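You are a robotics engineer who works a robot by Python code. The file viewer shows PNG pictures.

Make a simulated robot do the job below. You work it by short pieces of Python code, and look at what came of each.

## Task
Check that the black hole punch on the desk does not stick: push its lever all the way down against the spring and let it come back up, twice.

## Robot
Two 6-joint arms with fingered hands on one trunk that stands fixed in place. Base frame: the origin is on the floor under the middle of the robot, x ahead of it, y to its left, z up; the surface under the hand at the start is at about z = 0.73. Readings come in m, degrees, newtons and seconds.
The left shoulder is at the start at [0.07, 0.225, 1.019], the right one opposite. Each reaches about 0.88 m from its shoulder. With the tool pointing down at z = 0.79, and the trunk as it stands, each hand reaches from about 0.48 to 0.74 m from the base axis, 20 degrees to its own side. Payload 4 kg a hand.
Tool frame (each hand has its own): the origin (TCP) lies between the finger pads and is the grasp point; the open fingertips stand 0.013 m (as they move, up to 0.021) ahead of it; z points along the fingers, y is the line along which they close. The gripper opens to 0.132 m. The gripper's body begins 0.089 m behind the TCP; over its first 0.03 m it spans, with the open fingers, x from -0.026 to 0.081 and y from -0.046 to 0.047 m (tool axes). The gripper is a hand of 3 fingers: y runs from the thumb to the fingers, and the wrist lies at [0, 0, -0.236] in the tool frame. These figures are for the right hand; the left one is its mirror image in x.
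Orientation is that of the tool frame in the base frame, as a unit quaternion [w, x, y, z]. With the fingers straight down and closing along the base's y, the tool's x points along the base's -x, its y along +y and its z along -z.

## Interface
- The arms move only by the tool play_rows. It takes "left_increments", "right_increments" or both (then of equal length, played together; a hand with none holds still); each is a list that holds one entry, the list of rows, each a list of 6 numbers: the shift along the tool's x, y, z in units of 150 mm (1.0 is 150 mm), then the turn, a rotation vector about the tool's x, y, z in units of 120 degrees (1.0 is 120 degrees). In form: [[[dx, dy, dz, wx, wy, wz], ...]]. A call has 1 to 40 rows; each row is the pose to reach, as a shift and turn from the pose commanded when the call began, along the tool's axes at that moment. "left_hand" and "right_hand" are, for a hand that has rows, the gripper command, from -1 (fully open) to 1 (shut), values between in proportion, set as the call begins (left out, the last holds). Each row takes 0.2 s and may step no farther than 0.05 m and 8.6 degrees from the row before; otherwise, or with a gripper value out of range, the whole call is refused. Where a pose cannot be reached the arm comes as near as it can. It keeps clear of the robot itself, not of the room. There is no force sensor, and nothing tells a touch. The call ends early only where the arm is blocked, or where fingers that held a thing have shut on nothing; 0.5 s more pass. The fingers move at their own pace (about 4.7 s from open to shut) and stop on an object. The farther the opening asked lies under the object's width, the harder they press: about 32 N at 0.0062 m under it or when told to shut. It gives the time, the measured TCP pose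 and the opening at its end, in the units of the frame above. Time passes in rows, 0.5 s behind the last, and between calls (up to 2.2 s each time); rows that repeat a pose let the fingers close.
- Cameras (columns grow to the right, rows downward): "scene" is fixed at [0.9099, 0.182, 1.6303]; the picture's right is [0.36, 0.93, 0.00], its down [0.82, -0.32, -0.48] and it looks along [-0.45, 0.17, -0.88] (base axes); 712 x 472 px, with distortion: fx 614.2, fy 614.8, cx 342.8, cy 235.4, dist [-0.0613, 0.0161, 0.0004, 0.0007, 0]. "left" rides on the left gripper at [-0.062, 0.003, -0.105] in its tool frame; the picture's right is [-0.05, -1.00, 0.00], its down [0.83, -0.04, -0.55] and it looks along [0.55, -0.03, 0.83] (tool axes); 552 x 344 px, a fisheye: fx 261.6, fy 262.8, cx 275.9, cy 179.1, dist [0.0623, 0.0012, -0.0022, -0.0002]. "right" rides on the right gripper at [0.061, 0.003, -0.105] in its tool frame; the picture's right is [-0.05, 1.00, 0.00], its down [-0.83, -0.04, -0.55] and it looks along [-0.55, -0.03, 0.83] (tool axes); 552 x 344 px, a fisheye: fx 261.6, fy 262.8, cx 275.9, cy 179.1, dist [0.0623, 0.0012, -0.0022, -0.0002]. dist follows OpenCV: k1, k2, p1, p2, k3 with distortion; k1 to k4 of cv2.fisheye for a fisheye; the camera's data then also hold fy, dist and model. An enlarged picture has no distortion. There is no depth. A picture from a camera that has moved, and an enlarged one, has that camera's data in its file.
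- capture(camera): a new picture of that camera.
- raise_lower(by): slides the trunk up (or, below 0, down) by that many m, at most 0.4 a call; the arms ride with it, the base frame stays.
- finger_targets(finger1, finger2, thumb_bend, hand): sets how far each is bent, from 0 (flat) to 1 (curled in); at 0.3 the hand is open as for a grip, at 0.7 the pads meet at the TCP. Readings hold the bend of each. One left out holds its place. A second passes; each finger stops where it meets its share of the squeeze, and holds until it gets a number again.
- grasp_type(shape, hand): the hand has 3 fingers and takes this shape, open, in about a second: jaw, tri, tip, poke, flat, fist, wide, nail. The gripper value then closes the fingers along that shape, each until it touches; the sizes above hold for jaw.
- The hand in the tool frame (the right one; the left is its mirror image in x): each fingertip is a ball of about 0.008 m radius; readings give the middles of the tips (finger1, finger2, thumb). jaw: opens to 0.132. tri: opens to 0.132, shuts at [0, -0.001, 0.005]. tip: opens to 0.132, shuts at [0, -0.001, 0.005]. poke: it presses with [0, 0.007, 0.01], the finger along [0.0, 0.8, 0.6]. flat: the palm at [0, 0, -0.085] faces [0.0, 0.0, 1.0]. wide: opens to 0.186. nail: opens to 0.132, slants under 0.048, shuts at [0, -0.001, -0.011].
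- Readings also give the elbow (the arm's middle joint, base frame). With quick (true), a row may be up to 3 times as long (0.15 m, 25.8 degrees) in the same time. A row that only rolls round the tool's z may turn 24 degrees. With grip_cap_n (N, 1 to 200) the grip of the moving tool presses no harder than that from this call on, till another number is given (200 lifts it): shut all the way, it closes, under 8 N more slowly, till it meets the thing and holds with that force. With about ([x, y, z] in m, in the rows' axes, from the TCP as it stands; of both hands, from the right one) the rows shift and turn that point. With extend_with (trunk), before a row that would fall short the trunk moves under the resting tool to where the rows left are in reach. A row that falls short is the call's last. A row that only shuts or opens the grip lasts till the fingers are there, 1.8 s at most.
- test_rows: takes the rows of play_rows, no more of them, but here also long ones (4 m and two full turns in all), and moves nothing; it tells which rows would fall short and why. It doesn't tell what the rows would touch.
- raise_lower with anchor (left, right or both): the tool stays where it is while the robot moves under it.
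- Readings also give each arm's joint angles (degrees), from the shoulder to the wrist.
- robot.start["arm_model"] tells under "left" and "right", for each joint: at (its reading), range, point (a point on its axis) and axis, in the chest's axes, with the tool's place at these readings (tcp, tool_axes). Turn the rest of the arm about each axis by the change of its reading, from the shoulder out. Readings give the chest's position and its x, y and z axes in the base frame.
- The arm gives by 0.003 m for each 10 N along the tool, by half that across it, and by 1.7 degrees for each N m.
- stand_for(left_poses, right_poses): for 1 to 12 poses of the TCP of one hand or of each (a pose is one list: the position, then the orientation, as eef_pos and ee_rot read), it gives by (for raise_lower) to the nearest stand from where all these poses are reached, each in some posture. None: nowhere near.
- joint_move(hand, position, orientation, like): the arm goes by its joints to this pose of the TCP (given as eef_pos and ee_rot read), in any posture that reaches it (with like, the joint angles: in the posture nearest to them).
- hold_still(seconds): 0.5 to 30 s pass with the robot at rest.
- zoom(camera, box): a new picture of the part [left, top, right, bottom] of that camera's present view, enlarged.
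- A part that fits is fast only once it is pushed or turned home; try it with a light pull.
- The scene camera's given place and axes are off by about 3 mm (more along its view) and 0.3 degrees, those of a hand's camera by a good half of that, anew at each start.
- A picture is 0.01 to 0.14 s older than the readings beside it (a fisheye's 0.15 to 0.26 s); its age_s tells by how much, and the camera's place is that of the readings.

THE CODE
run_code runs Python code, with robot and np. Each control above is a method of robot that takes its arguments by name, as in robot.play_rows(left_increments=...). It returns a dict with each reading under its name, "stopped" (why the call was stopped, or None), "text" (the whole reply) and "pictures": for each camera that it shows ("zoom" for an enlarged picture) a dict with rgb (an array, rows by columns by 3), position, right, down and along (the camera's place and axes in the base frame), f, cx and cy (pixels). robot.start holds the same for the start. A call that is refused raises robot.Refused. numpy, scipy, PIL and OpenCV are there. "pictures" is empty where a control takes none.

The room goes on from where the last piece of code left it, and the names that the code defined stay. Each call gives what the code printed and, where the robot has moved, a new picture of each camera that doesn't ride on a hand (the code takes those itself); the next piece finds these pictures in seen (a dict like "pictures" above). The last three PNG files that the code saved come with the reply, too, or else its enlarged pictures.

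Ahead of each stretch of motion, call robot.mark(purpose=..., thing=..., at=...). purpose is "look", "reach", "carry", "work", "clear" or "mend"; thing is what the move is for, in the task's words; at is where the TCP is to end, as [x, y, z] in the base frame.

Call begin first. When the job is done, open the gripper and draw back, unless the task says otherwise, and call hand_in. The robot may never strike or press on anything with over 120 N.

Request:
begin()

```text
The code runs in /workdir/runs/start0.
t: 0.0
left_eef_pos: [0.5469, 0.2249, 0.9722]
left_ee_rot: [-0.001, 0.001, 1.0, 0.0]
left_width: 0.1318
left_shape: jaw
left_bend: [0.3, 0.3, 0.3]
left_fingertips: [[-0.0121, 0.0742, 0.0048], [0.0122, 0.0737, 0.0049], [-0.0001, -0.0754, 0.0045]]
left_joint angles: [158.3, 0.0, 0.0, 89.7, 0.0, -67.5, 90.0]
left_elbow: [0.2166, 0.2264, 1.3076]
right_eef_pos: [0.6295, 0.0309, 0.9746]
right_ee_rot: [-0.027, 0.006, 1.0, -0.01]
right_width: 0.132
right_shape: jaw
right_bend: [0.3, 0.3, 0.3]
right_fingertips: [[0.0118, 0.075, 0.0053], [-0.0125, 0.0747, 0.0058], [-0.0008, -0.0755, 0.0046]]
right_joint angles: [110.3, -24.0, 0.0, -0.1, 8.4, -110.9, -63.9]
right_elbow: [0.3568, -0.0941, 1.0938]
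trunk travel left (down, up): [-0.552, 0.288]
chest position: [0.0198, 0.0005, 1.019]
chest axes: [[0.9998, -0.0001, -0.0192], [0.0001, 1.0, 0.0], [0.0192, 0.0, 0.9998]]
at 0 s; pictures: scene
```

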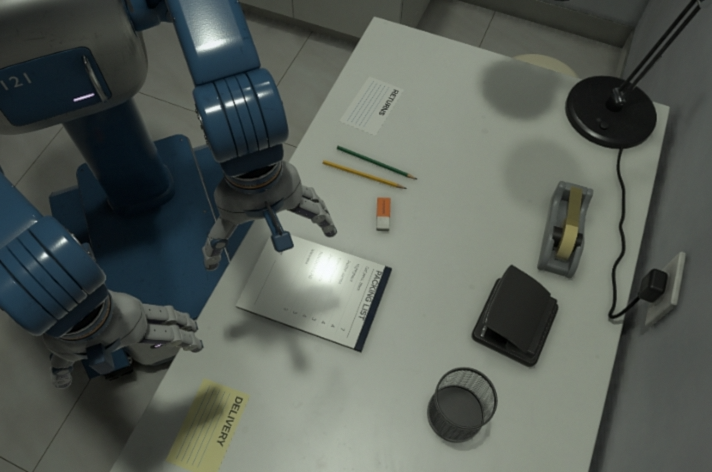

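```python
print({k:v for k,v in robot.start.items() if k not in ('pictures','text')})
from PIL import Image
z=robot.zoom(camera='scene',box=[455,250,575,380])
p=z['pictures']['zoom']; print({k:v for k,v in p.items() if k!='rgb'}, p['rgb'].shape)
Image.fromarray(p['rgb']).save('z.png')
L=robot.capture(camera='left')['pictures']['left'];R=robot.capture(camera='right')['pictures']['right']
Image.fromarray(L['rgb']).resize((1104,688),Image.LANCZOS).save('l.png');Image.fromarray(R['rgb']).resize((1104,688),Image.LANCZOS).save('r.png')
print({k:v for k,v in L.items() if k!='rgb'})
print({k:v for k,v in R.items() if k!='rgb'})
```

```text
{'stopped': None, 't': 0.0, 'left_eef_pos': [0.5469, 0.2249, 0.9722], 'left_ee_rot': [-0.001, 0.001, 1.0, 0.0], 'left_width': 0.1318, 'left_shape': 'jaw', 'left_bend': [0.3, 0.3, 0.3], 'left_fingertips': [[-0.0121, 0.0742, 0.0048], [0.0122, 0.0737, 0.0049], [-0.0001, -0.0754, 0.0045]], 'left_joint angles': [158.3, 0.0, 0.0, 89.7, 0.0, -67.5, 90.0], 'left_elbow': [0.2166, 0.2264, 1.3076], 'right_eef_pos': [0.6295, 0.0309, 0.9746], 'right_ee_rot': [-0.027, 0.006, 1.0, -0.01], 'right_width': 0.132, 'right_shape': 'jaw', 'right_bend': [0.3, 0.3, 0.3], 'right_fingertips': [[0.0118, 0.075, 0.0053], [-0.0125, 0.0747, 0.0058], [-0.0008, -0.0755, 0.0046]], 'right_joint angles': [110.3, -24.0, 0.0, -0.1, 8.4, -110.9, -63.9], 'right_elbow': [0.3568, -0.0941, 1.0938], 'trunk travel left (down, up)': [-0.552, 0.288], 'chest position': [0.0198, 0.0005, 1.019], 'chest axes': [[0.9998, -0.0001, -0.0192], [0.0001, 1.0, 0.0], [0.0192, 0.0, 0.9998]], 'arm_model': {'left': {'at': [158.31, 0.02, 0.0, 89.74, -0.01, -67.55, 90.01], 'range': [[-66.0, 170.0], [-23.0, 147.0], [0.0, 0.0], [2.0, 144.0], [-164.0, 164.0], [-115.0, 115.0], [-172.0, 172.0]], 'point': [[0.0504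, 0.155, 0.0014], [0.0504, 0.225, 0.0014], [0.0845, 0.225, 0.092], [0.1919, 0.2251, 0.2928], [0.2976, 0.2251, 0.2856], [0.5, 0.2251, 0.2106], [0.5021, 0.2251, 0.1557]], 'axis': [[0.0, -1.0, 0.0], [-0.9361, 0.0, 0.3517], [0.0, 0.0, 0.0], [-0.0001, 1.0, -0.0002], [-0.9377, 0.0, 0.3474], [0.0, -1.0, 0.0], [-0.037, 0.0, 0.9993]], 'slides': [False, False, False, False, False, False, False], 'tcp': [0.5088, 0.2251, -0.0256], 'tool_axes': [[-0.9993, -0.0001, -0.037], [-0.0001, 1.0, 0.0], [0.037, 0.0, -0.9993]]}, 'right': {'at': [110.32, -24.02, 0.0, -0.09, 8.4, -110.92, -63.92], 'range': [[-66.0, 170.0], [-23.0, 147.0], [0.0, 0.0], [2.0, 144.0], [-164.0, 164.0], [-115.0, 115.0], [-172.0, 172.0]], 'point': [[0.0504, -0.155, 0.0014], [0.0504, -0.225, 0.0014], [0.1327, -0.1856, 0.0336], [0.3357, -0.0937, 0.081], [0.411, -0.0524, 0.143], [0.5944, 0.0354, 0.2153], [0.5935, 0.0343, 0.1603]], 'axis': [[0.0, -1.0, 0.0], [0.3651, 0.0, -0.9309], [0.0, 0.0, 0.0], [-0.3789, 0.9134, -0.1486], [0.8498, 0.407, 0.335], [0.4284, -0.9035, 0.011], [-0.0166, -0.0201, -0.9997]], 'slides': [False, False, False, False, False, False, False], 'tcp': [0.5905, 0.0307, -0.021], 'tool_axes': [[-0.9998, 0.0126, 0.0164], [0.0123, 0.9997, -0.0203], [-0.0166, -0.0201, -0.9997]]}}}
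{'position': array([0.9099, 0.182 , 1.6303]), 'right': array([0.3633, 0.9317, 0.    ]), 'down': array([ 0.8166, -0.3184, -0.4814]), 'along': array([-0.4485,  0.1749, -0.8765]), 'f': 2219.0, 'cx': -271.0, 'cy': -53.0, 'age_s': 0.083} (475, 712, 3)
{'position': array([0.609 , 0.2289, 1.0773]), 'right': array([ 5.100e-02, -9.987e-01, -7.000e-04]), 'down': array([-0.8301, -0.0428,  0.556 ]), 'along': array([-0.5553, -0.0278, -0.8312]), 'f': 261.6, 'cx': 275.9, 'cy': 179.1, 'fy': 262.8, 'dist': array([ 0.0623,  0.0012, -0.0022, -0.0002]), 'model': 'fisheye', 'age_s': 0.246}
{'position': array([0.5733, 0.0365, 1.0821]), 'right': array([ 0.0631,  0.9977, -0.0235]), 'down': array([ 0.8592, -0.0423,  0.5099]), 'along': array([ 0.5077, -0.0524, -0.8599]), 'f': 261.6, 'cx': 275.9, 'cy': 179.1, 'fy': 262.8, 'dist': array([ 0.0623,  0.0012, -0.0022, -0.0002]), 'model': 'fisheye', 'age_s': 0.19}
at 0 s; pictures: z.png, l.png, r.png
```

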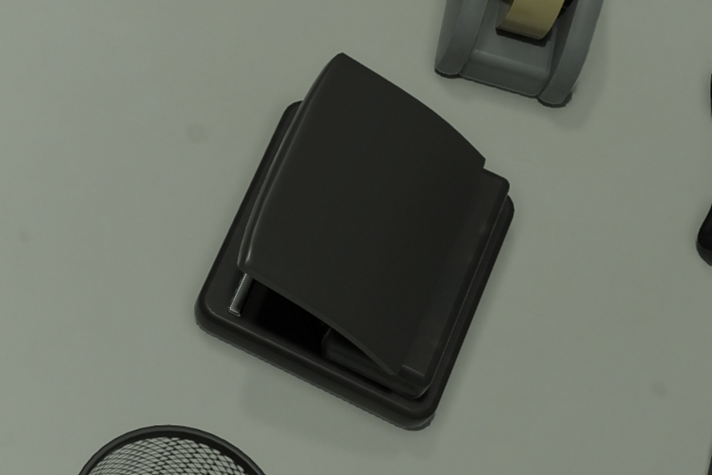

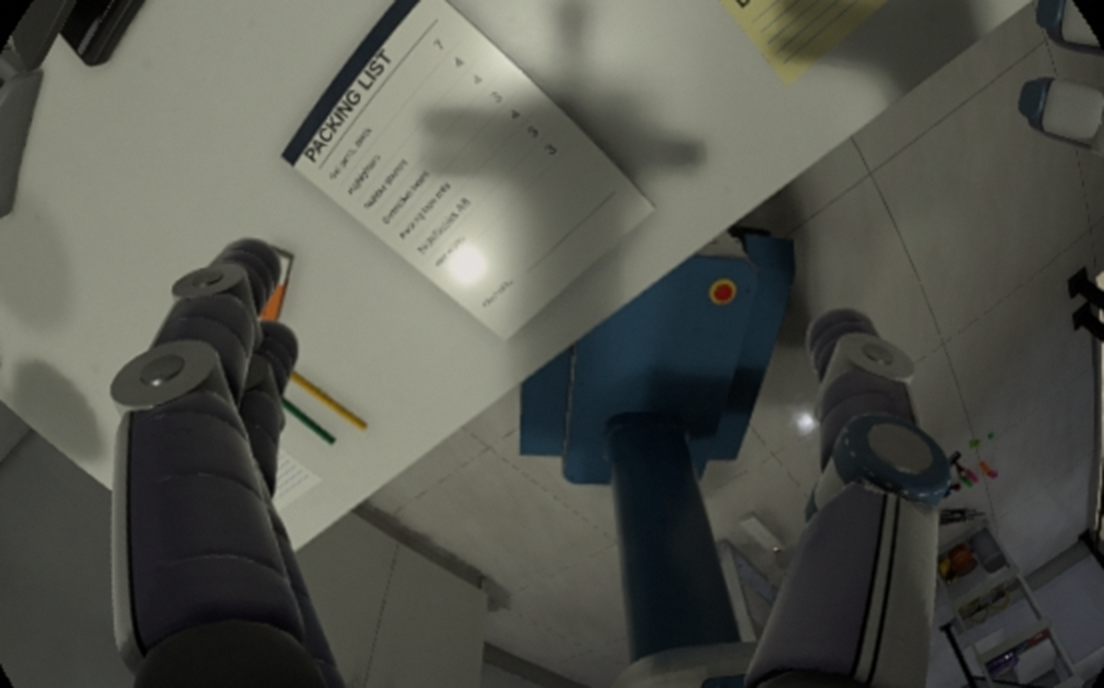

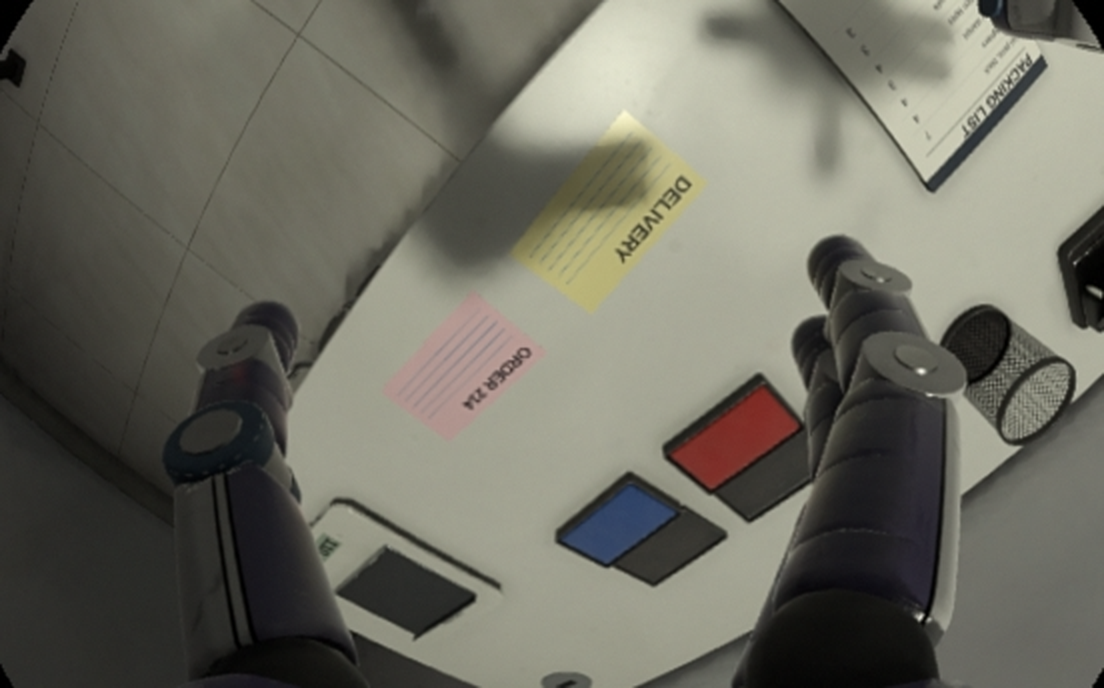

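```python
import cv2
from scipy.spatial.transform import Rotation as Rot
def ray(p,u,v):
    if p.get('dist') is not None and 'dist' in p:
        K=np.array([[p['f'],0,p['cx']],[0,p.get('fy',p['f']),p['cy']],[0,0,1.]])
        pt=np.array([[[u,v]]],float)
        if p.get('model')=='fisheye': x,y=cv2.fisheye.undistortPoints(pt,K,np.array(p['dist'],float))[0,0]
        else: x,y=cv2.undistortPoints(pt,K,np.array(p['dist'],float))[0,0]
    else: x,y=(u-p['cx'])/p['f'],(v-p['cy'])/p['f']
    d=x*np.array(p['right'])+y*np.array(p['down'])+np.array(p['along'])
    return np.array(p['position']),d/np.linalg.norm(d)
def onz(p,u,v,z):
    o,d=ray(p,u,v); return o+d*(z-o[2])/d[2]
def bright(rgb,g=0.5,s=2):
    a=(255*(rgb/255.)**g).astype(np.uint8)
    return Image.fromarray(a).resize((a.shape[1]*s,a.shape[0]*s),Image.LANCZOS)
Z0=robot.zoom(camera='scene',box=[455,255,575,375])['pictures']['zoom']
bright(Z0['rgb']).save('z.png')
print({k:v for k,v in Z0.items() if k!='rgb'}, Z0['rgb'].shape)
for uv in [(195,320),(420,432),(516,205),(290,103)]:
    print(uv,onz(p,*uv,0.73),onz(p,*uv,0.745))
for uv in [(240,268),(340,53),(486,160),(395,375)]:
    print(uv,onz(p,*uv,0.77),onz(p,*uv,0.81))
ZR=robot.zoom(camera='right',box=[462,80,552,190])['pictures']['zoom']
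ZL=robot.zoom(camera='left',box=[0,0,110,70])['pictures']['zoom']
bright(ZR['rgb']).save('zr.png');bright(ZL['rgb']).save('zl.png')
```

```text
{'position': array([0.9099, 0.182 , 1.6303]), 'right': array([0.3633, 0.9317, 0.    ]), 'down': array([ 0.8166, -0.3184, -0.4814]), 'along': array([-0.4485,  0.1749, -0.8765]), 'f': 2403.2, 'cx': -323.1, 'cy': -76.9, 'age_s': 0.083} (475, 712, 3)
(195, 320) [0.68897666 0.48012533 0.73      ] [0.69265749 0.47515823 0.745     ]
(420, 432) [0.76602516 0.54464546 0.73      ] [0.76842228 0.53860339 0.745     ]
(516, 205) [0.69294714 0.63416299 0.73      ] [0.69656182 0.62662945 0.745     ]
(290, 103) [0.61395822 0.56578375 0.73      ] [0.61888894 0.55938949 0.745     ]
(240, 268) [0.68557414 0.494241   0.77      ] [0.69600426 0.47972323 0.81      ]
(340, 53) [0.61392757 0.58009554 0.77      ] [0.62768892 0.56158592 0.81      ]
(486, 160) [0.6803733 0.612921  0.77     ] [0.69104524 0.59288515 0.81      ]
(395, 375) [0.74841466 0.53089667 0.77      ] [0.75592299 0.51467458 0.81      ]
at 0 s; pictures: z.png, zr.png, zl.png
```

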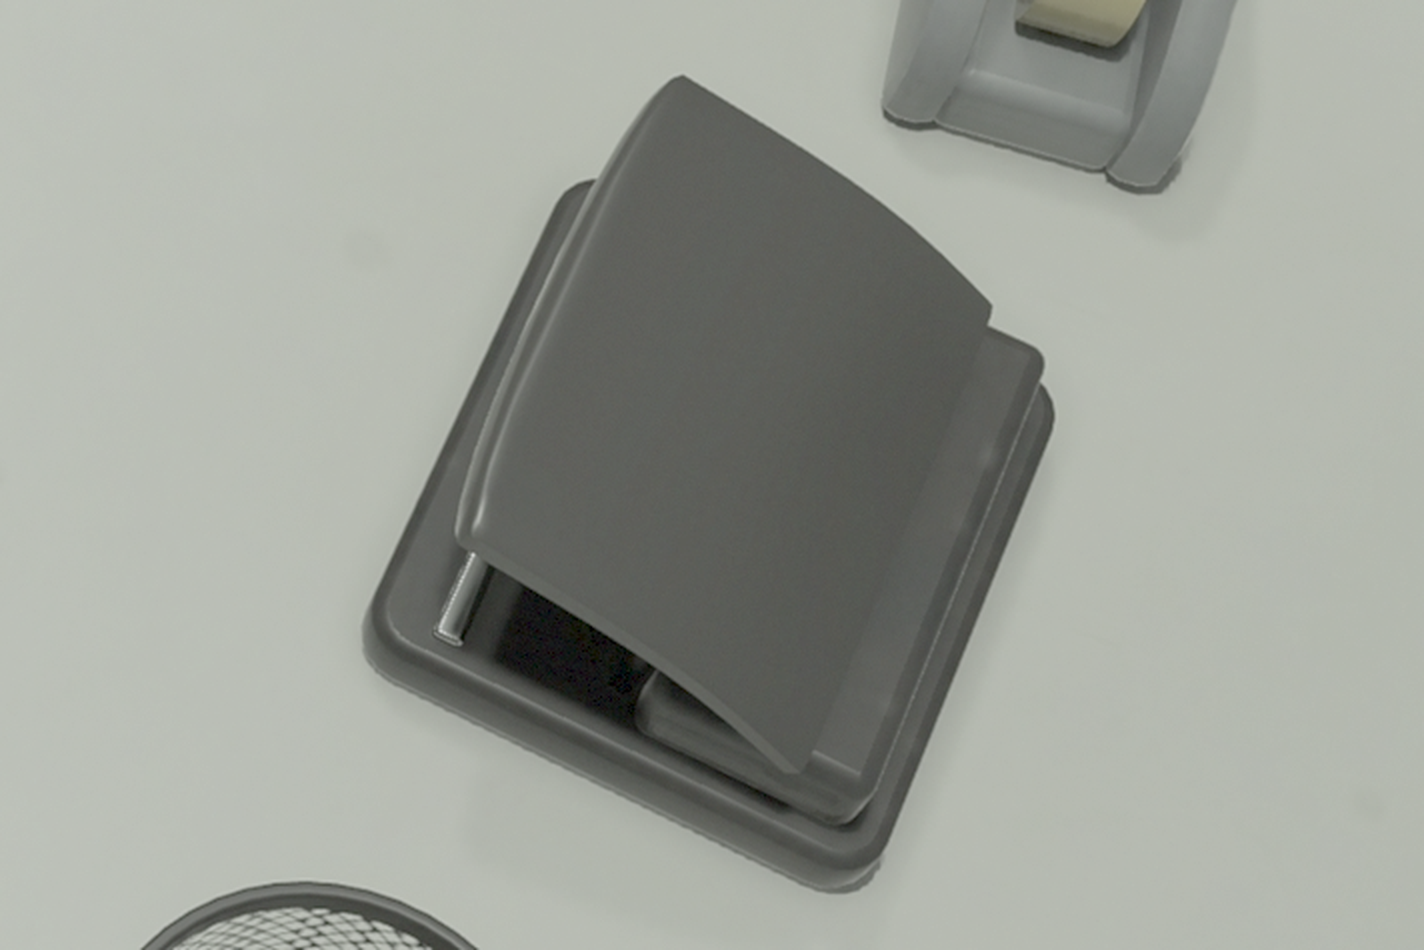

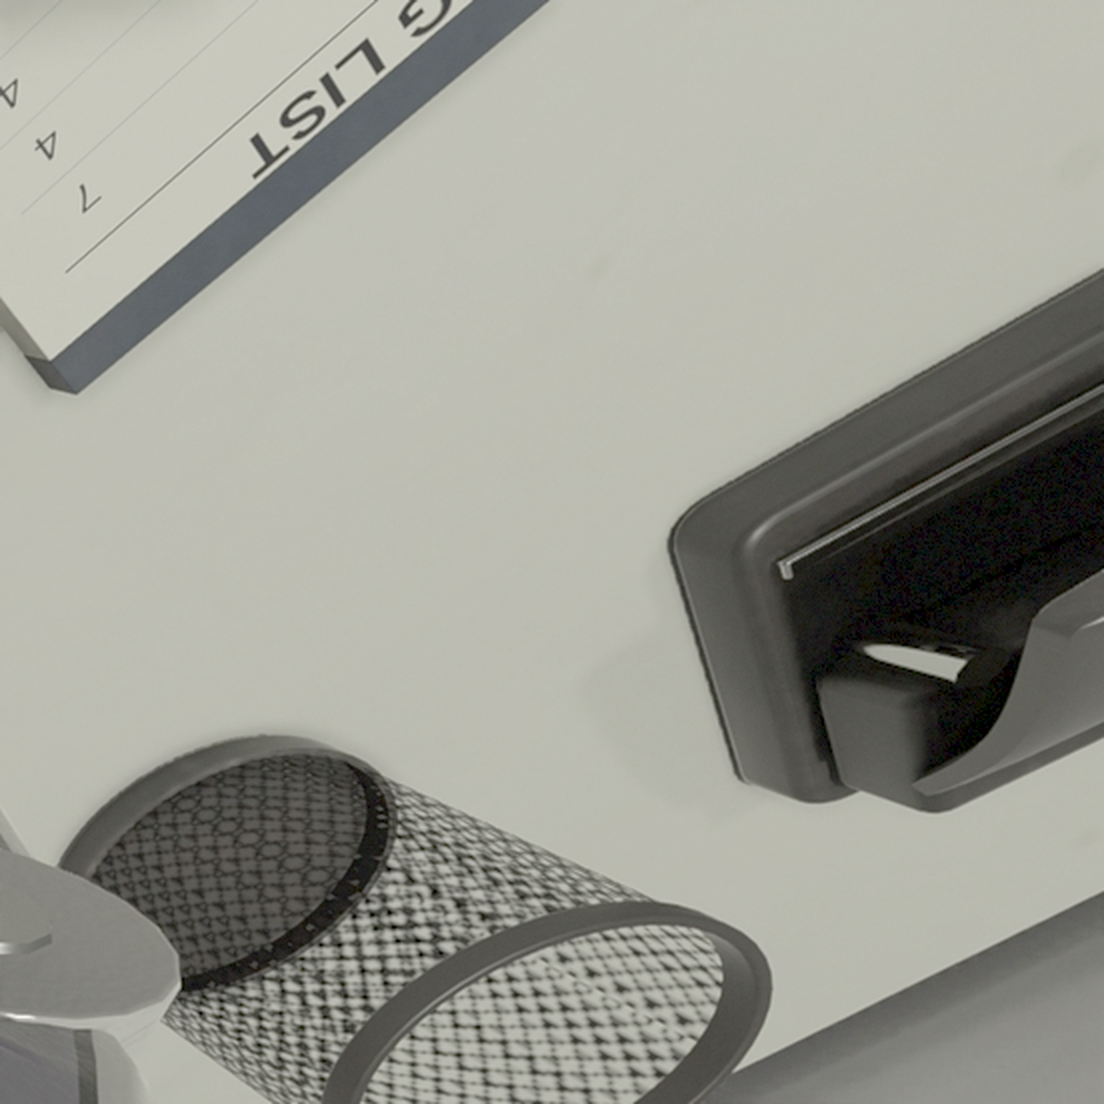

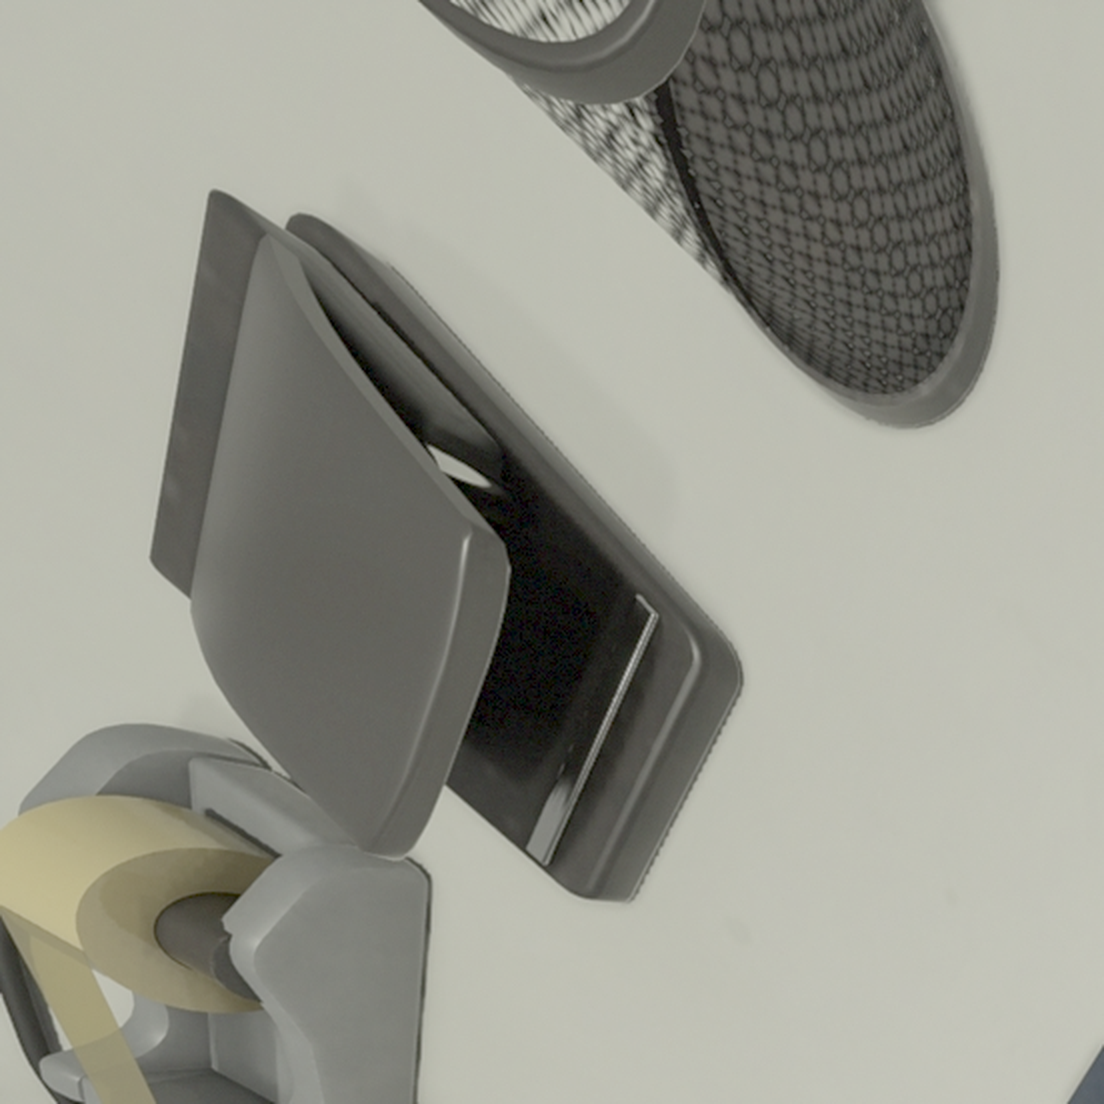

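```python
def tri(obs):
    A=np.zeros((3,3));b=np.zeros(3);rs=[]
    for p,u,v in obs:
        o,d=ray(p,(u+.5)/2-.5,(v+.5)/2-.5);M=np.eye(3)-np.outer(d,d);A+=M;b+=M@o;rs.append((o,M))
    x=np.linalg.solve(A,b)
    return x,[round(float(np.linalg.norm(M@(x-o))),4) for o,M in rs]
np.set_printoptions(precision=4,suppress=True)
pts=dict(
 lf_near=[(Z0,478,542),(ZL,470,528)],
 lf_far=[(Z0,682,76),(ZL,368,850)],
 lr_near=[(Z0,797,770),(ZL,268,235),(ZR,915,790)],
 lr_far=[(Z0,992,306),(ZL,190,603)],
 bar=[(Z0,437,632),(ZL,657,613),(ZR,783,565)],
 h_near=[(Z0,862,777),(ZL,213,190),(ZR,935,810)],
 h_far=[(Z0,1042,355),(ZL,150,558)])
P={}
for k,o in pts.items():
    P[k],r=tri(o);print(k,P[k],r)
print({k:v for k,v in ZL.items() if k!='rgb'})
print({k:v for k,v in ZR.items() if k!='rgb'})
ZR2=robot.zoom(camera='right',box=[522,95,552,175])['pictures']['zoom']
bright(ZR2['rgb']).save('zr.png')
```

```text
lf_near [0.6952 0.4854 0.8014] [0.0004, 0.0004]
lf_far [0.6265 0.5651 0.8022] [0.0013, 0.0013]
lr_near [0.7504 0.5309 0.7664] [0.0036, 0.0025, 0.0041]
lr_far [0.6834 0.6089 0.7732] [0.0031, 0.0031]
bar [0.6968 0.4884 0.7454] [0.0032, 0.001, 0.0029]
h_near [0.7566 0.5409 0.7655] [0.0046, 0.0021, 0.0043]
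h_far [0.6937 0.6154 0.7694] [0.0018, 0.0018]
{'position': array([0.609 , 0.2289, 1.0773]), 'right': array([ 0.051 , -0.9987, -0.0007]), 'down': array([-0.8301, -0.0428,  0.556 ]), 'along': array([-0.5553, -0.0278, -0.8312]), 'f': 334.3, 'cx': 716.7, 'cy': 716.7, 'age_s': 0.246}
{'position': array([0.5733, 0.0365, 1.0821]), 'right': array([ 0.0631,  0.9977, -0.0235]), 'down': array([ 0.8592, -0.0423,  0.5099]), 'along': array([ 0.5077, -0.0524, -0.8599]), 'f': 676.5, 'cx': -559.8, 'cy': 453.8, 'age_s': 0.19}
at 0 s; pictures: zr.png
```

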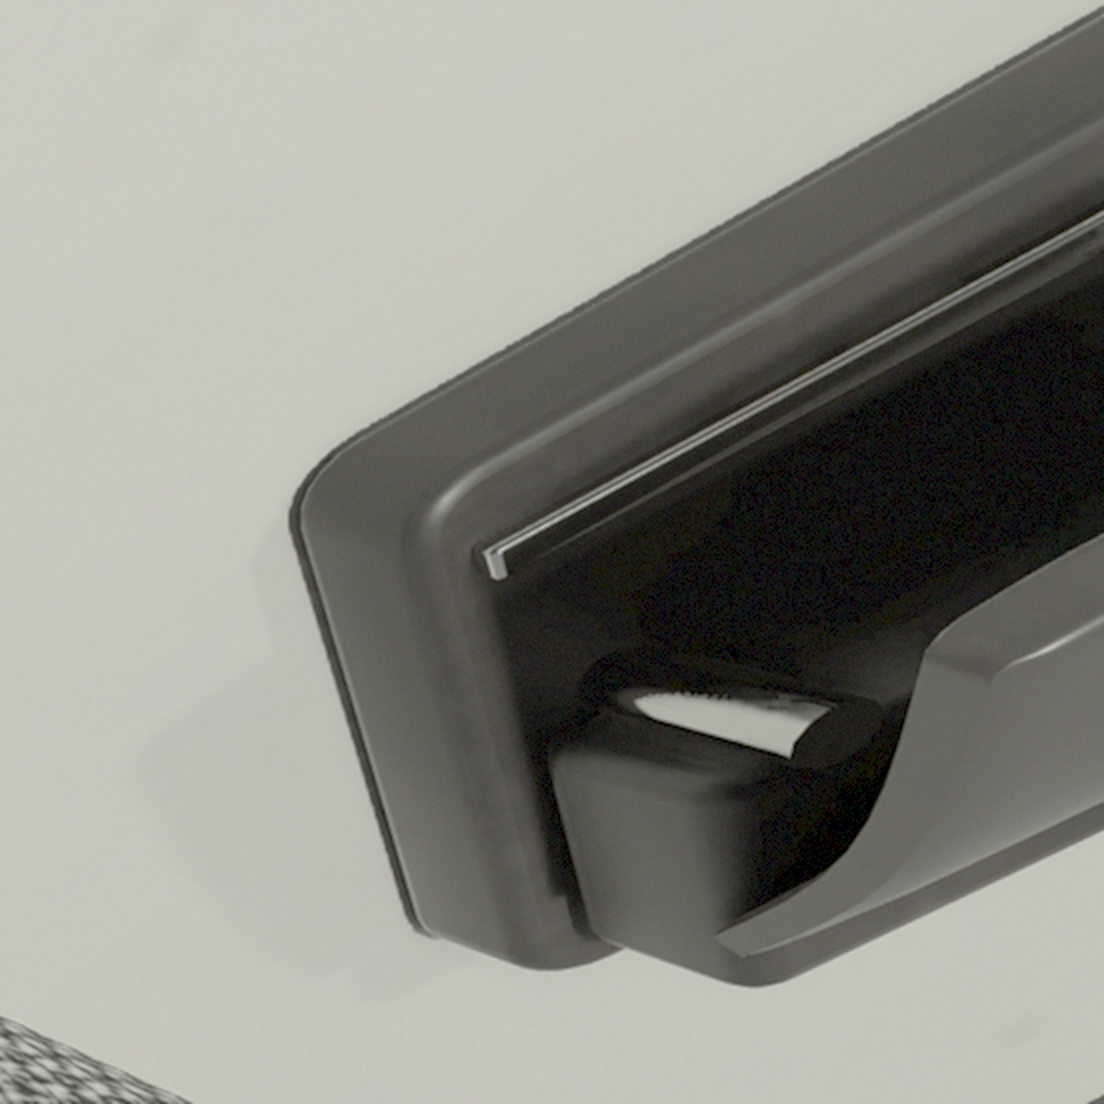

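```python
w=P['lf_far']-P['lf_near'];w[2]=0;W=np.linalg.norm(w);w/=W;b=np.array([w[1],-w[0],0]);up=np.array([0,0,1.])
C=(P['lf_far']+P['lf_near'])/2;C0=C*[1,1,0]
def loc(x): return np.array([(x-C0)@b,(x-C0)@w,x[2]])
def glob(l): return C0+l[0]*b+l[1]*w+l[2]*up
def onw(p,u,v,ww):
    o,d=ray(p,(u+.5)/2-.5,(v+.5)/2-.5);t=(ww-(o-C0)@w)/(d@w);return loc(o+t*d)
print(W,b,C)
for k in P: print(k,loc(P[k]))
print('ZL near edge');[print(onw(ZL,u,v,-W/2)) for u,v in [(470,528),(420,463),(350,372),(300,305),(275,262),(268,235),(508,565)]]
print('ZR2');[print(onw(ZR2,u,v,-W/2)) for u,v in [(995,678),(930,650),(880,830),(820,905),(745,953),(716,938),(800,745),(300,515),(415,925),(435,515),(530,960)]]
for uv,z in [((372,660),.73),((850,892),.73),((565,195),.745),((1050,410),.745)]: print('base',loc(onz(Z0,uv[0]/2,uv[1]/2,z)))
def Rq(q): return Rot.from_quat([q[1],q[2],q[3],q[0]])
def qR(R): x,y,z,w_=R.as_quat();return [w_,x,y,z]
def toolR(tilt):
    t=np.radians(tilt);z=np.sin(t)*b-np.cos(t)*up;return Rot.from_matrix(np.c_[np.cross(w,z),w,z])
def rows(p0,R0,poses): return [[[float(v) for v in np.r_[R0.inv().apply(p-p0)/.15,np.degrees((R0.inv()*R).as_rotvec())/120]] for p,R in poses]]
p0=np.array(robot.start['left_eef_pos']);R0=Rq(robot.start['left_ee_rot'])
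for tilt in (12,16,20,24):
    Rt=toolR(tilt)
    poses=[(glob([0.018,0,z]),Rt) for z in (0.85,0.81,0.78,0.755)]
    print(tilt,robot.test_rows(left_increments=rows(p0,R0,poses))['text'])
    print(robot.stand_for(left_poses=[[float(v) for v in list(p)+qR(R)] for p,R in poses])['text'])
```

```text
0.10527674462641455 [0.7577 0.6526 0.    ] [0.6608 0.5253 0.8018]
lf_near [ 0.     -0.0526  0.8014]
lf_far [0.     0.0526 0.8022]
lr_near [ 0.0716 -0.0542  0.7664]
lr_far [0.0716 0.0487 0.7732]
bar [ 0.0032 -0.0514  0.7454]
h_near [ 0.0827 -0.0506  0.7655]
h_far [0.0837 0.0469 0.7694]
ZL near edge
[ 0.0006 -0.0526  0.8006]
[ 0.0168 -0.0526  0.7946]
[ 0.0388 -0.0526  0.7864]
[ 0.0549 -0.0526  0.7799]
[ 0.067  -0.0526  0.7727]
[ 0.0772 -0.0526  0.7642]
[-0.007  -0.0526  0.8001]
ZR2
[ 0.0049 -0.0526  0.7944]
[ 0.0026 -0.0526  0.7887]
[ 0.041  -0.0526  0.7797]
[ 0.0616 -0.0526  0.7712]
[ 0.0787 -0.0526  0.7608]
[ 0.0775 -0.0526  0.7576]
[ 0.028  -0.0526  0.7732]
[ 0.0067 -0.0526  0.718 ]
[ 0.1023 -0.0526  0.7149]
[-0.0006 -0.0526  0.7367]
[ 0.1003 -0.0526  0.7311]
base [-0.0061 -0.0529  0.73  ]
base [ 0.092  -0.0531  0.73  ]
base [-0.0093  0.0506  0.745 ]
base [0.0921 0.0517 0.745 ]
12 every row is in reach
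left fingertips at the last pose, as now bent (base frame): [[0.634, 0.602, 0.753], [0.616, 0.586, 0.748], [0.722, 0.481, 0.752]]
by: None
16 every row is in reach
left fingertips at the last pose, as now bent (base frame): [[0.634, 0.602, 0.754], [0.616, 0.587, 0.748], [0.722, 0.481, 0.752]]
by: None
20 every row is in reach
left fingertips at the last pose, as now bent (base frame): [[0.634, 0.602, 0.755], [0.617, 0.587, 0.747], [0.722, 0.482, 0.752]]
by: 0.0
24 every row is in reach
left fingertips at the last pose, as now bent (base frame): [[0.634, 0.602, 0.756], [0.617, 0.588, 0.746], [0.723, 0.482, 0.752]]
by: 0.0
at 0 s; pictures: scene
```

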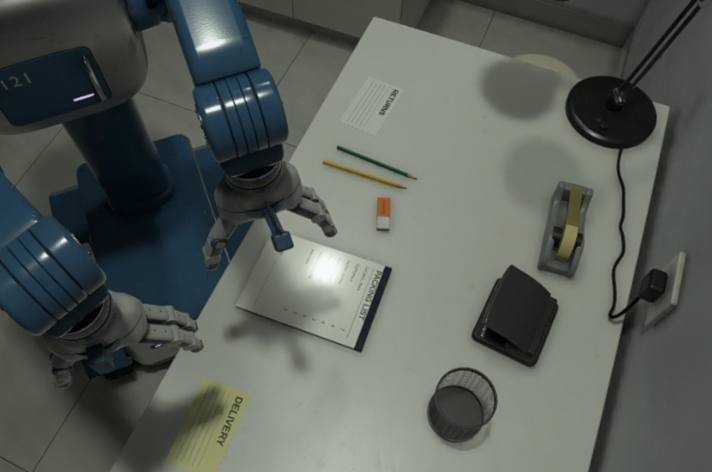

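```python
Rt=toolR(20)
hover=glob([0.034,-0.003,0.832])
ctrl=hover+np.array([0,0,0.12])
rv=(R0.inv()*Rt).as_rotvec()
N=23;poses=[]
for i in range(1,N+1):
    t=i/N;s=t*t*(3-2*t)
    poses.append(((1-s)**2*p0+2*s*(1-s)*ctrl+s*s*hover,R0*Rot.from_rotvec(rv*(1-(1-s)**2))))
rr=rows(p0,R0,poses)
T=robot.test_rows(left_increments=rr)['text'];print(T)
if T.startswith('every row'):
    robot.mark(purpose='reach',thing='lever of the black hole punch',at=[float(v) for v in hover])
    r=robot.play_rows(left_increments=rr,left_hand=1.0);print(r['text']);cmd=hover.copy()
    print('cmd',cmd,qR(Rt))
    L1=robot.capture(camera='left')['pictures']['left'];bright(L1['rgb']).save('l.png')
    Z1=robot.zoom(camera='scene',box=[455,255,575,375])['pictures']['zoom'];bright(Z1['rgb']).save('z.png')
    ZR1=robot.zoom(camera='right',box=[542,95,552,175])['pictures']['zoom'];bright(ZR1['rgb']).save('zr.png')
```

```text
every row is in reach
left fingertips at the last pose, as now bent (base frame): [[0.648, 0.61, 0.832], [0.631, 0.595, 0.824], [0.736, 0.49, 0.829]]
t: 5.8
left_eef_pos: [0.6879, 0.5452, 0.8341]
left_ee_rot: [0.161, -0.343, 0.923, 0.06]
left_width: 0.0299
left_shape: jaw
left_bend: [0.71, 0.71, 0.49]
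left_fingertips: [[-0.0114, 0.0047, 0.0044], [0.0115, 0.0048, 0.0052], [-0.0001, -0.0434, 0.0037]]
left_joint angles: [124.4, 29.8, 0.0, 52.3, -26.6, -50.2, 116.7]
left_elbow: [0.317, 0.384, 1.1533]
right_eef_pos: [0.6268, 0.0277, 0.9738]
right_ee_rot: [-0.033, 0.008, 0.999, -0.012]
right_width: 0.1321
right_shape: jaw
right_bend: [0.3, 0.3, 0.3]
right_fingertips: [[0.0118, 0.075, 0.0053], [-0.0125, 0.0747, 0.0058], [-0.0008, -0.0755, 0.0046]]
right_joint angles: [110.8, -23.9, 0.0, 1.1, 8.5, -110.9, -63.9]
right_elbow: [0.3562, -0.0941, 1.096]
left joints allow a turn about the tool's z of: [280.0, -50.0]
trunk travel left (down, up): [-0.552, 0.288]
chest position: [0.0195, 0.0002, 1.0196]
chest axes: [[0.9998, -0.0001, -0.0191], [0.0001, 1.0, -0.0001], [0.0191, 0.0, 0.9998]]
cmd [0.6886 0.5452 0.832 ] [np.float64(0.16279084125311125), np.float64(-0.34276467312306136), np.float64(0.9232327383990426), np.float64(0.06043865990531334)]
at 8 s; pictures: scene, l.png, z.png, zr.png
```

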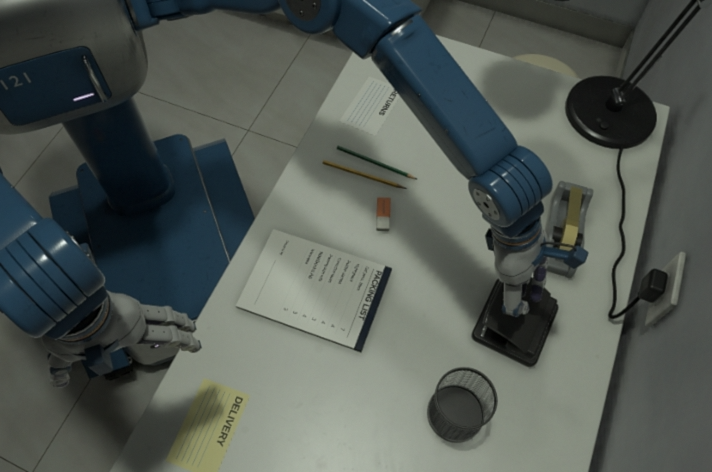

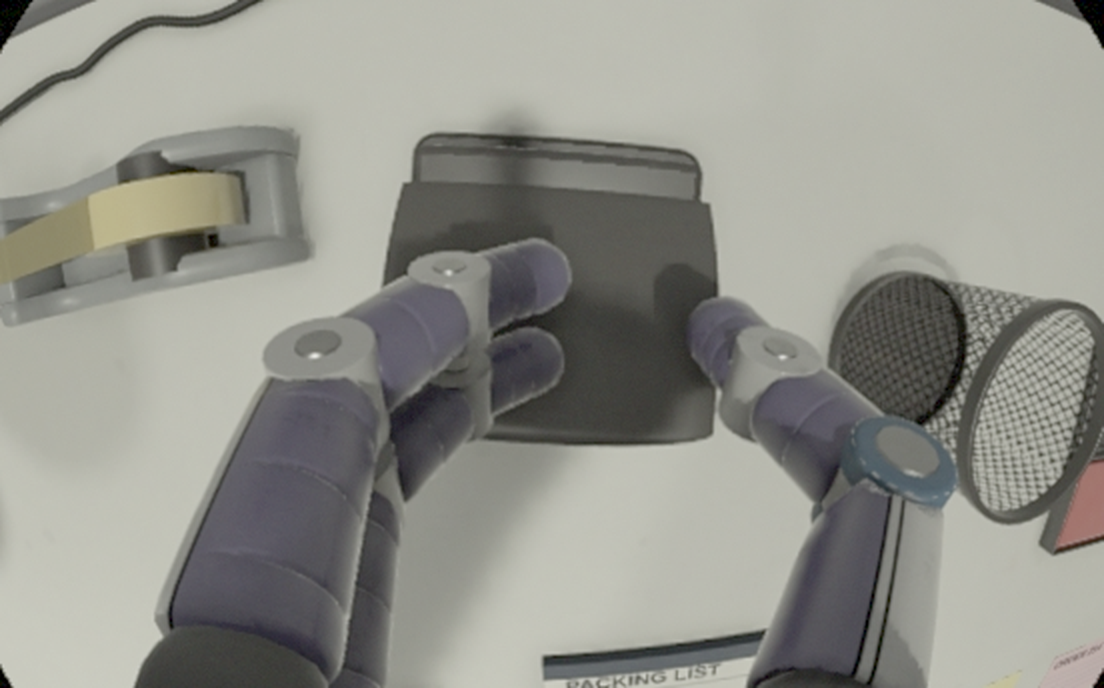

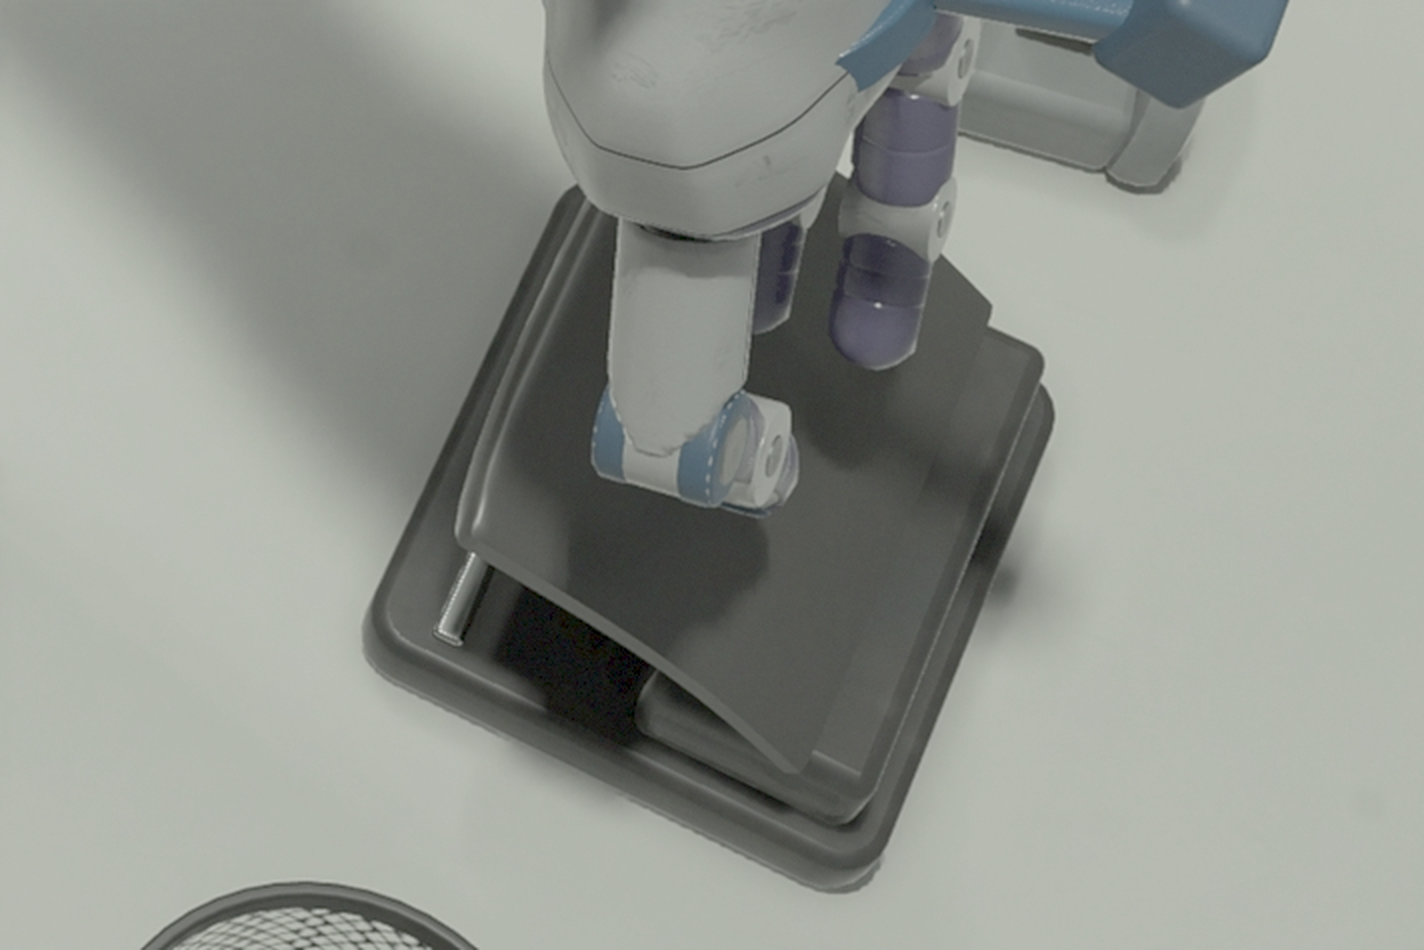

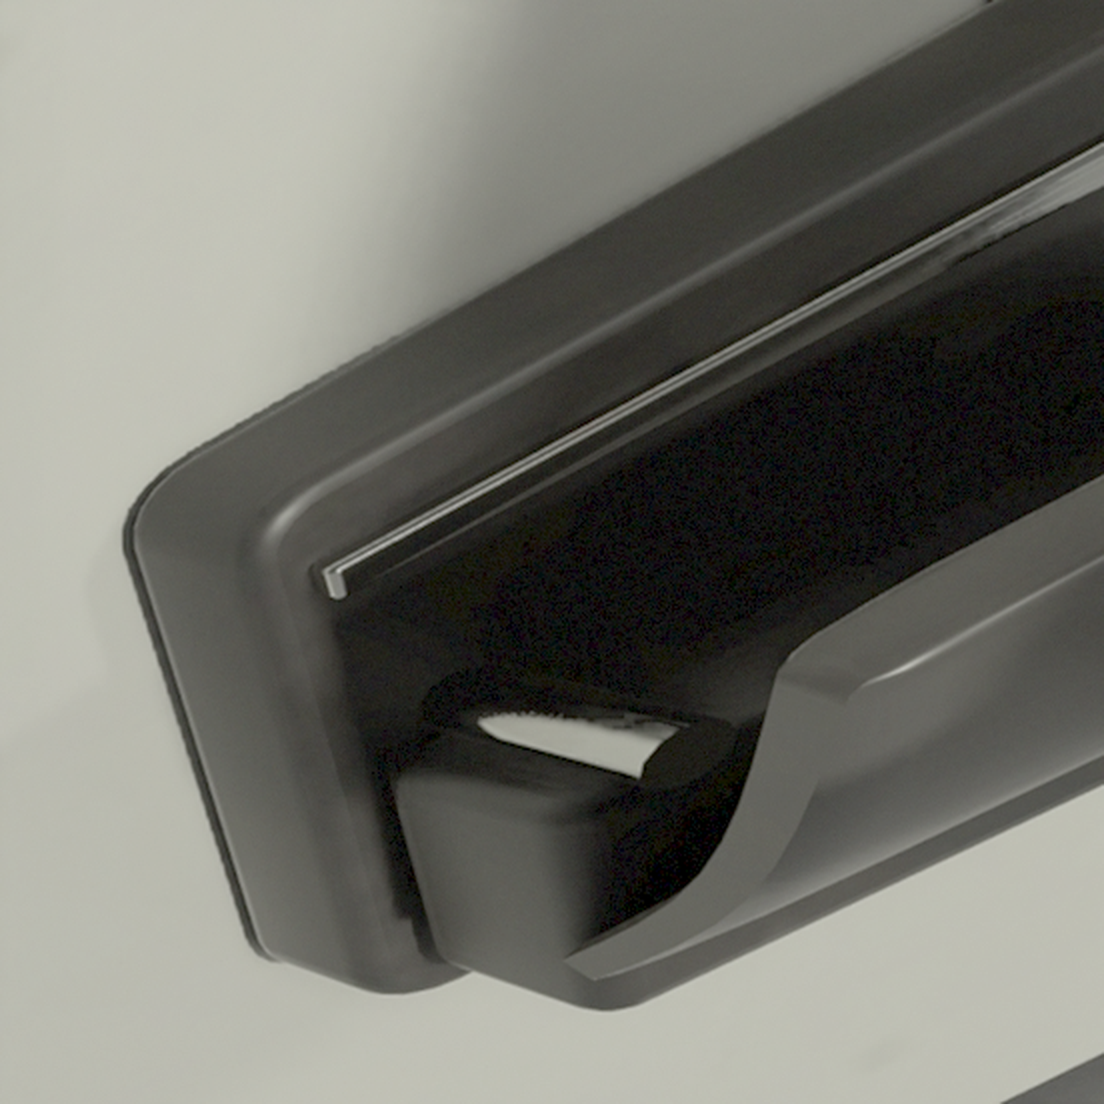

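```python
c=robot.capture(camera='left');print(c['text']);print(c.keys())
L2=c['pictures']['left'];bright(L2['rgb']).save('l.png')
ZL2=robot.zoom(camera='left',box=[180,55,380,240])['pictures']['zoom'];bright(ZL2['rgb']).save('zl.png')
print({k:v for k,v in ZL2.items() if k!='rgb'})
```

```text
taken
dict_keys(['stopped', 'text', 'taken', 'pictures'])
{'position': array([0.7013, 0.5637, 0.9518]), 'right': array([ 0.6912, -0.7225,  0.014 ]), 'down': array([-0.7036, -0.6683,  0.2415]), 'along': array([-0.1652, -0.1767, -0.9703]), 'f': 648.8, 'cx': 263.5, 'cy': 367.0, 'age_s': 0.252}
at 8 s; pictures: l.png, zl.png
```

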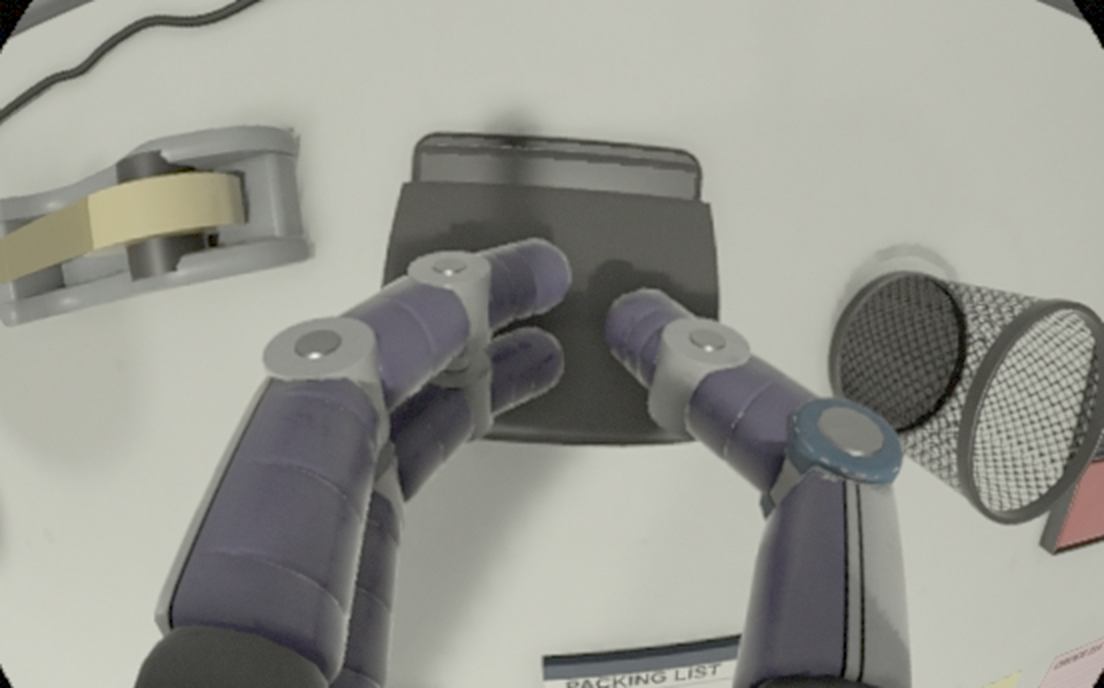

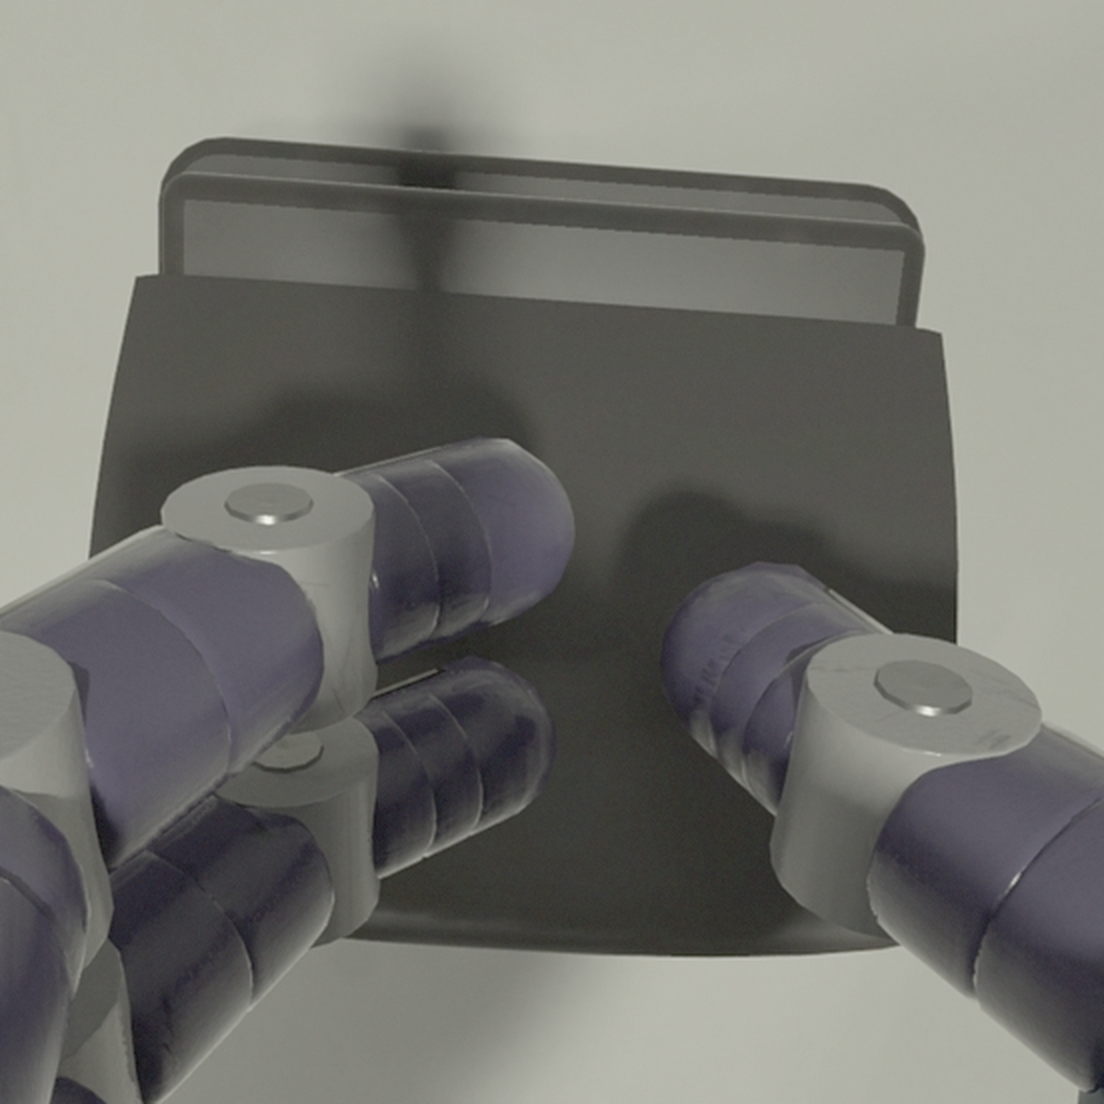

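```python
for n,o in dict(rn=[(Z0,797,770),(ZL2,941,333)],rf=[(Z0,992,306),(ZL2,136,277)],fn=[(Z0,470,542),(L1,713,430)]).items():
    x,e=tri(o);print(n,loc(x),e)
print('front mid',loc(onz(ZL2,540/2,952/2,0.802)))
def go(path):
    global cmd
    r=robot.play_rows(left_increments=rows(cmd,Rt,[(glob(l),Rt) for l in path]))
    cmd=glob(path[-1]);m=np.array(r['left_eef_pos'])
    print('stopped',r['stopped'],'cmd',loc(cmd),'meas',loc(m),'diff',loc(m)-loc(cmd),r['left_ee_rot'],r['left_bend'],r['left_fingertips'],r['chest position'])
    return r
def look():
    global Zs,Zr,Lh
    Lh=robot.capture(camera='left')['pictures']['left'];bright(Lh['rgb']).save('l.png')
    Zs=robot.zoom(camera='scene',box=[455,255,575,375])['pictures']['zoom'];bright(Zs['rgb']).save('z.png')
    Zr=robot.zoom(camera='right',box=[542,95,552,175])['pictures']['zoom'];bright(Zr['rgb']).save('zr.png')
def at_z(z): return np.array([np.interp(z,[0.74,0.775,0.79,0.811,0.832],[0.021,0.022,0.0245,0.031,0.034]),-0.003,z])
def stroke(z0,z1,n): return [at_z(z0+(z1-z0)*(lambda t:t*t*(3-2*t))(i/n)) for i in range(1,n+1)]
robot.mark(purpose='work',thing='lever of the black hole punch',at=[float(v) for v in glob(at_z(0.772))])
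r=go(stroke(0.832,0.772,13));look()
```

```text
rn [ 0.0691 -0.0538  0.7736] [0.0003, 0.0003]
rf [0.0705 0.0515 0.7745] [0.0005, 0.0005]
fn [-0.0016 -0.0533  0.8026] [0.0002, 0.0002]
front mid [-0.0092 -0.0044  0.802 ]
stopped None cmd [ 0.0219 -0.003   0.772 ] meas [ 0.0218 -0.0009  0.7935] diff [-0.0001  0.0021  0.0215] [0.169, -0.343, 0.922, 0.058] [0.74, 0.76, 0.71] [[-0.012, -0.0014, 0.0041], [0.012, -0.0028, -0.0018], [0.0004, -0.0036, -0.0012]] [0.0158, -0.0004, 1.0194]
at 11 s; pictures: scene, l.png, z.png, zr.png
```

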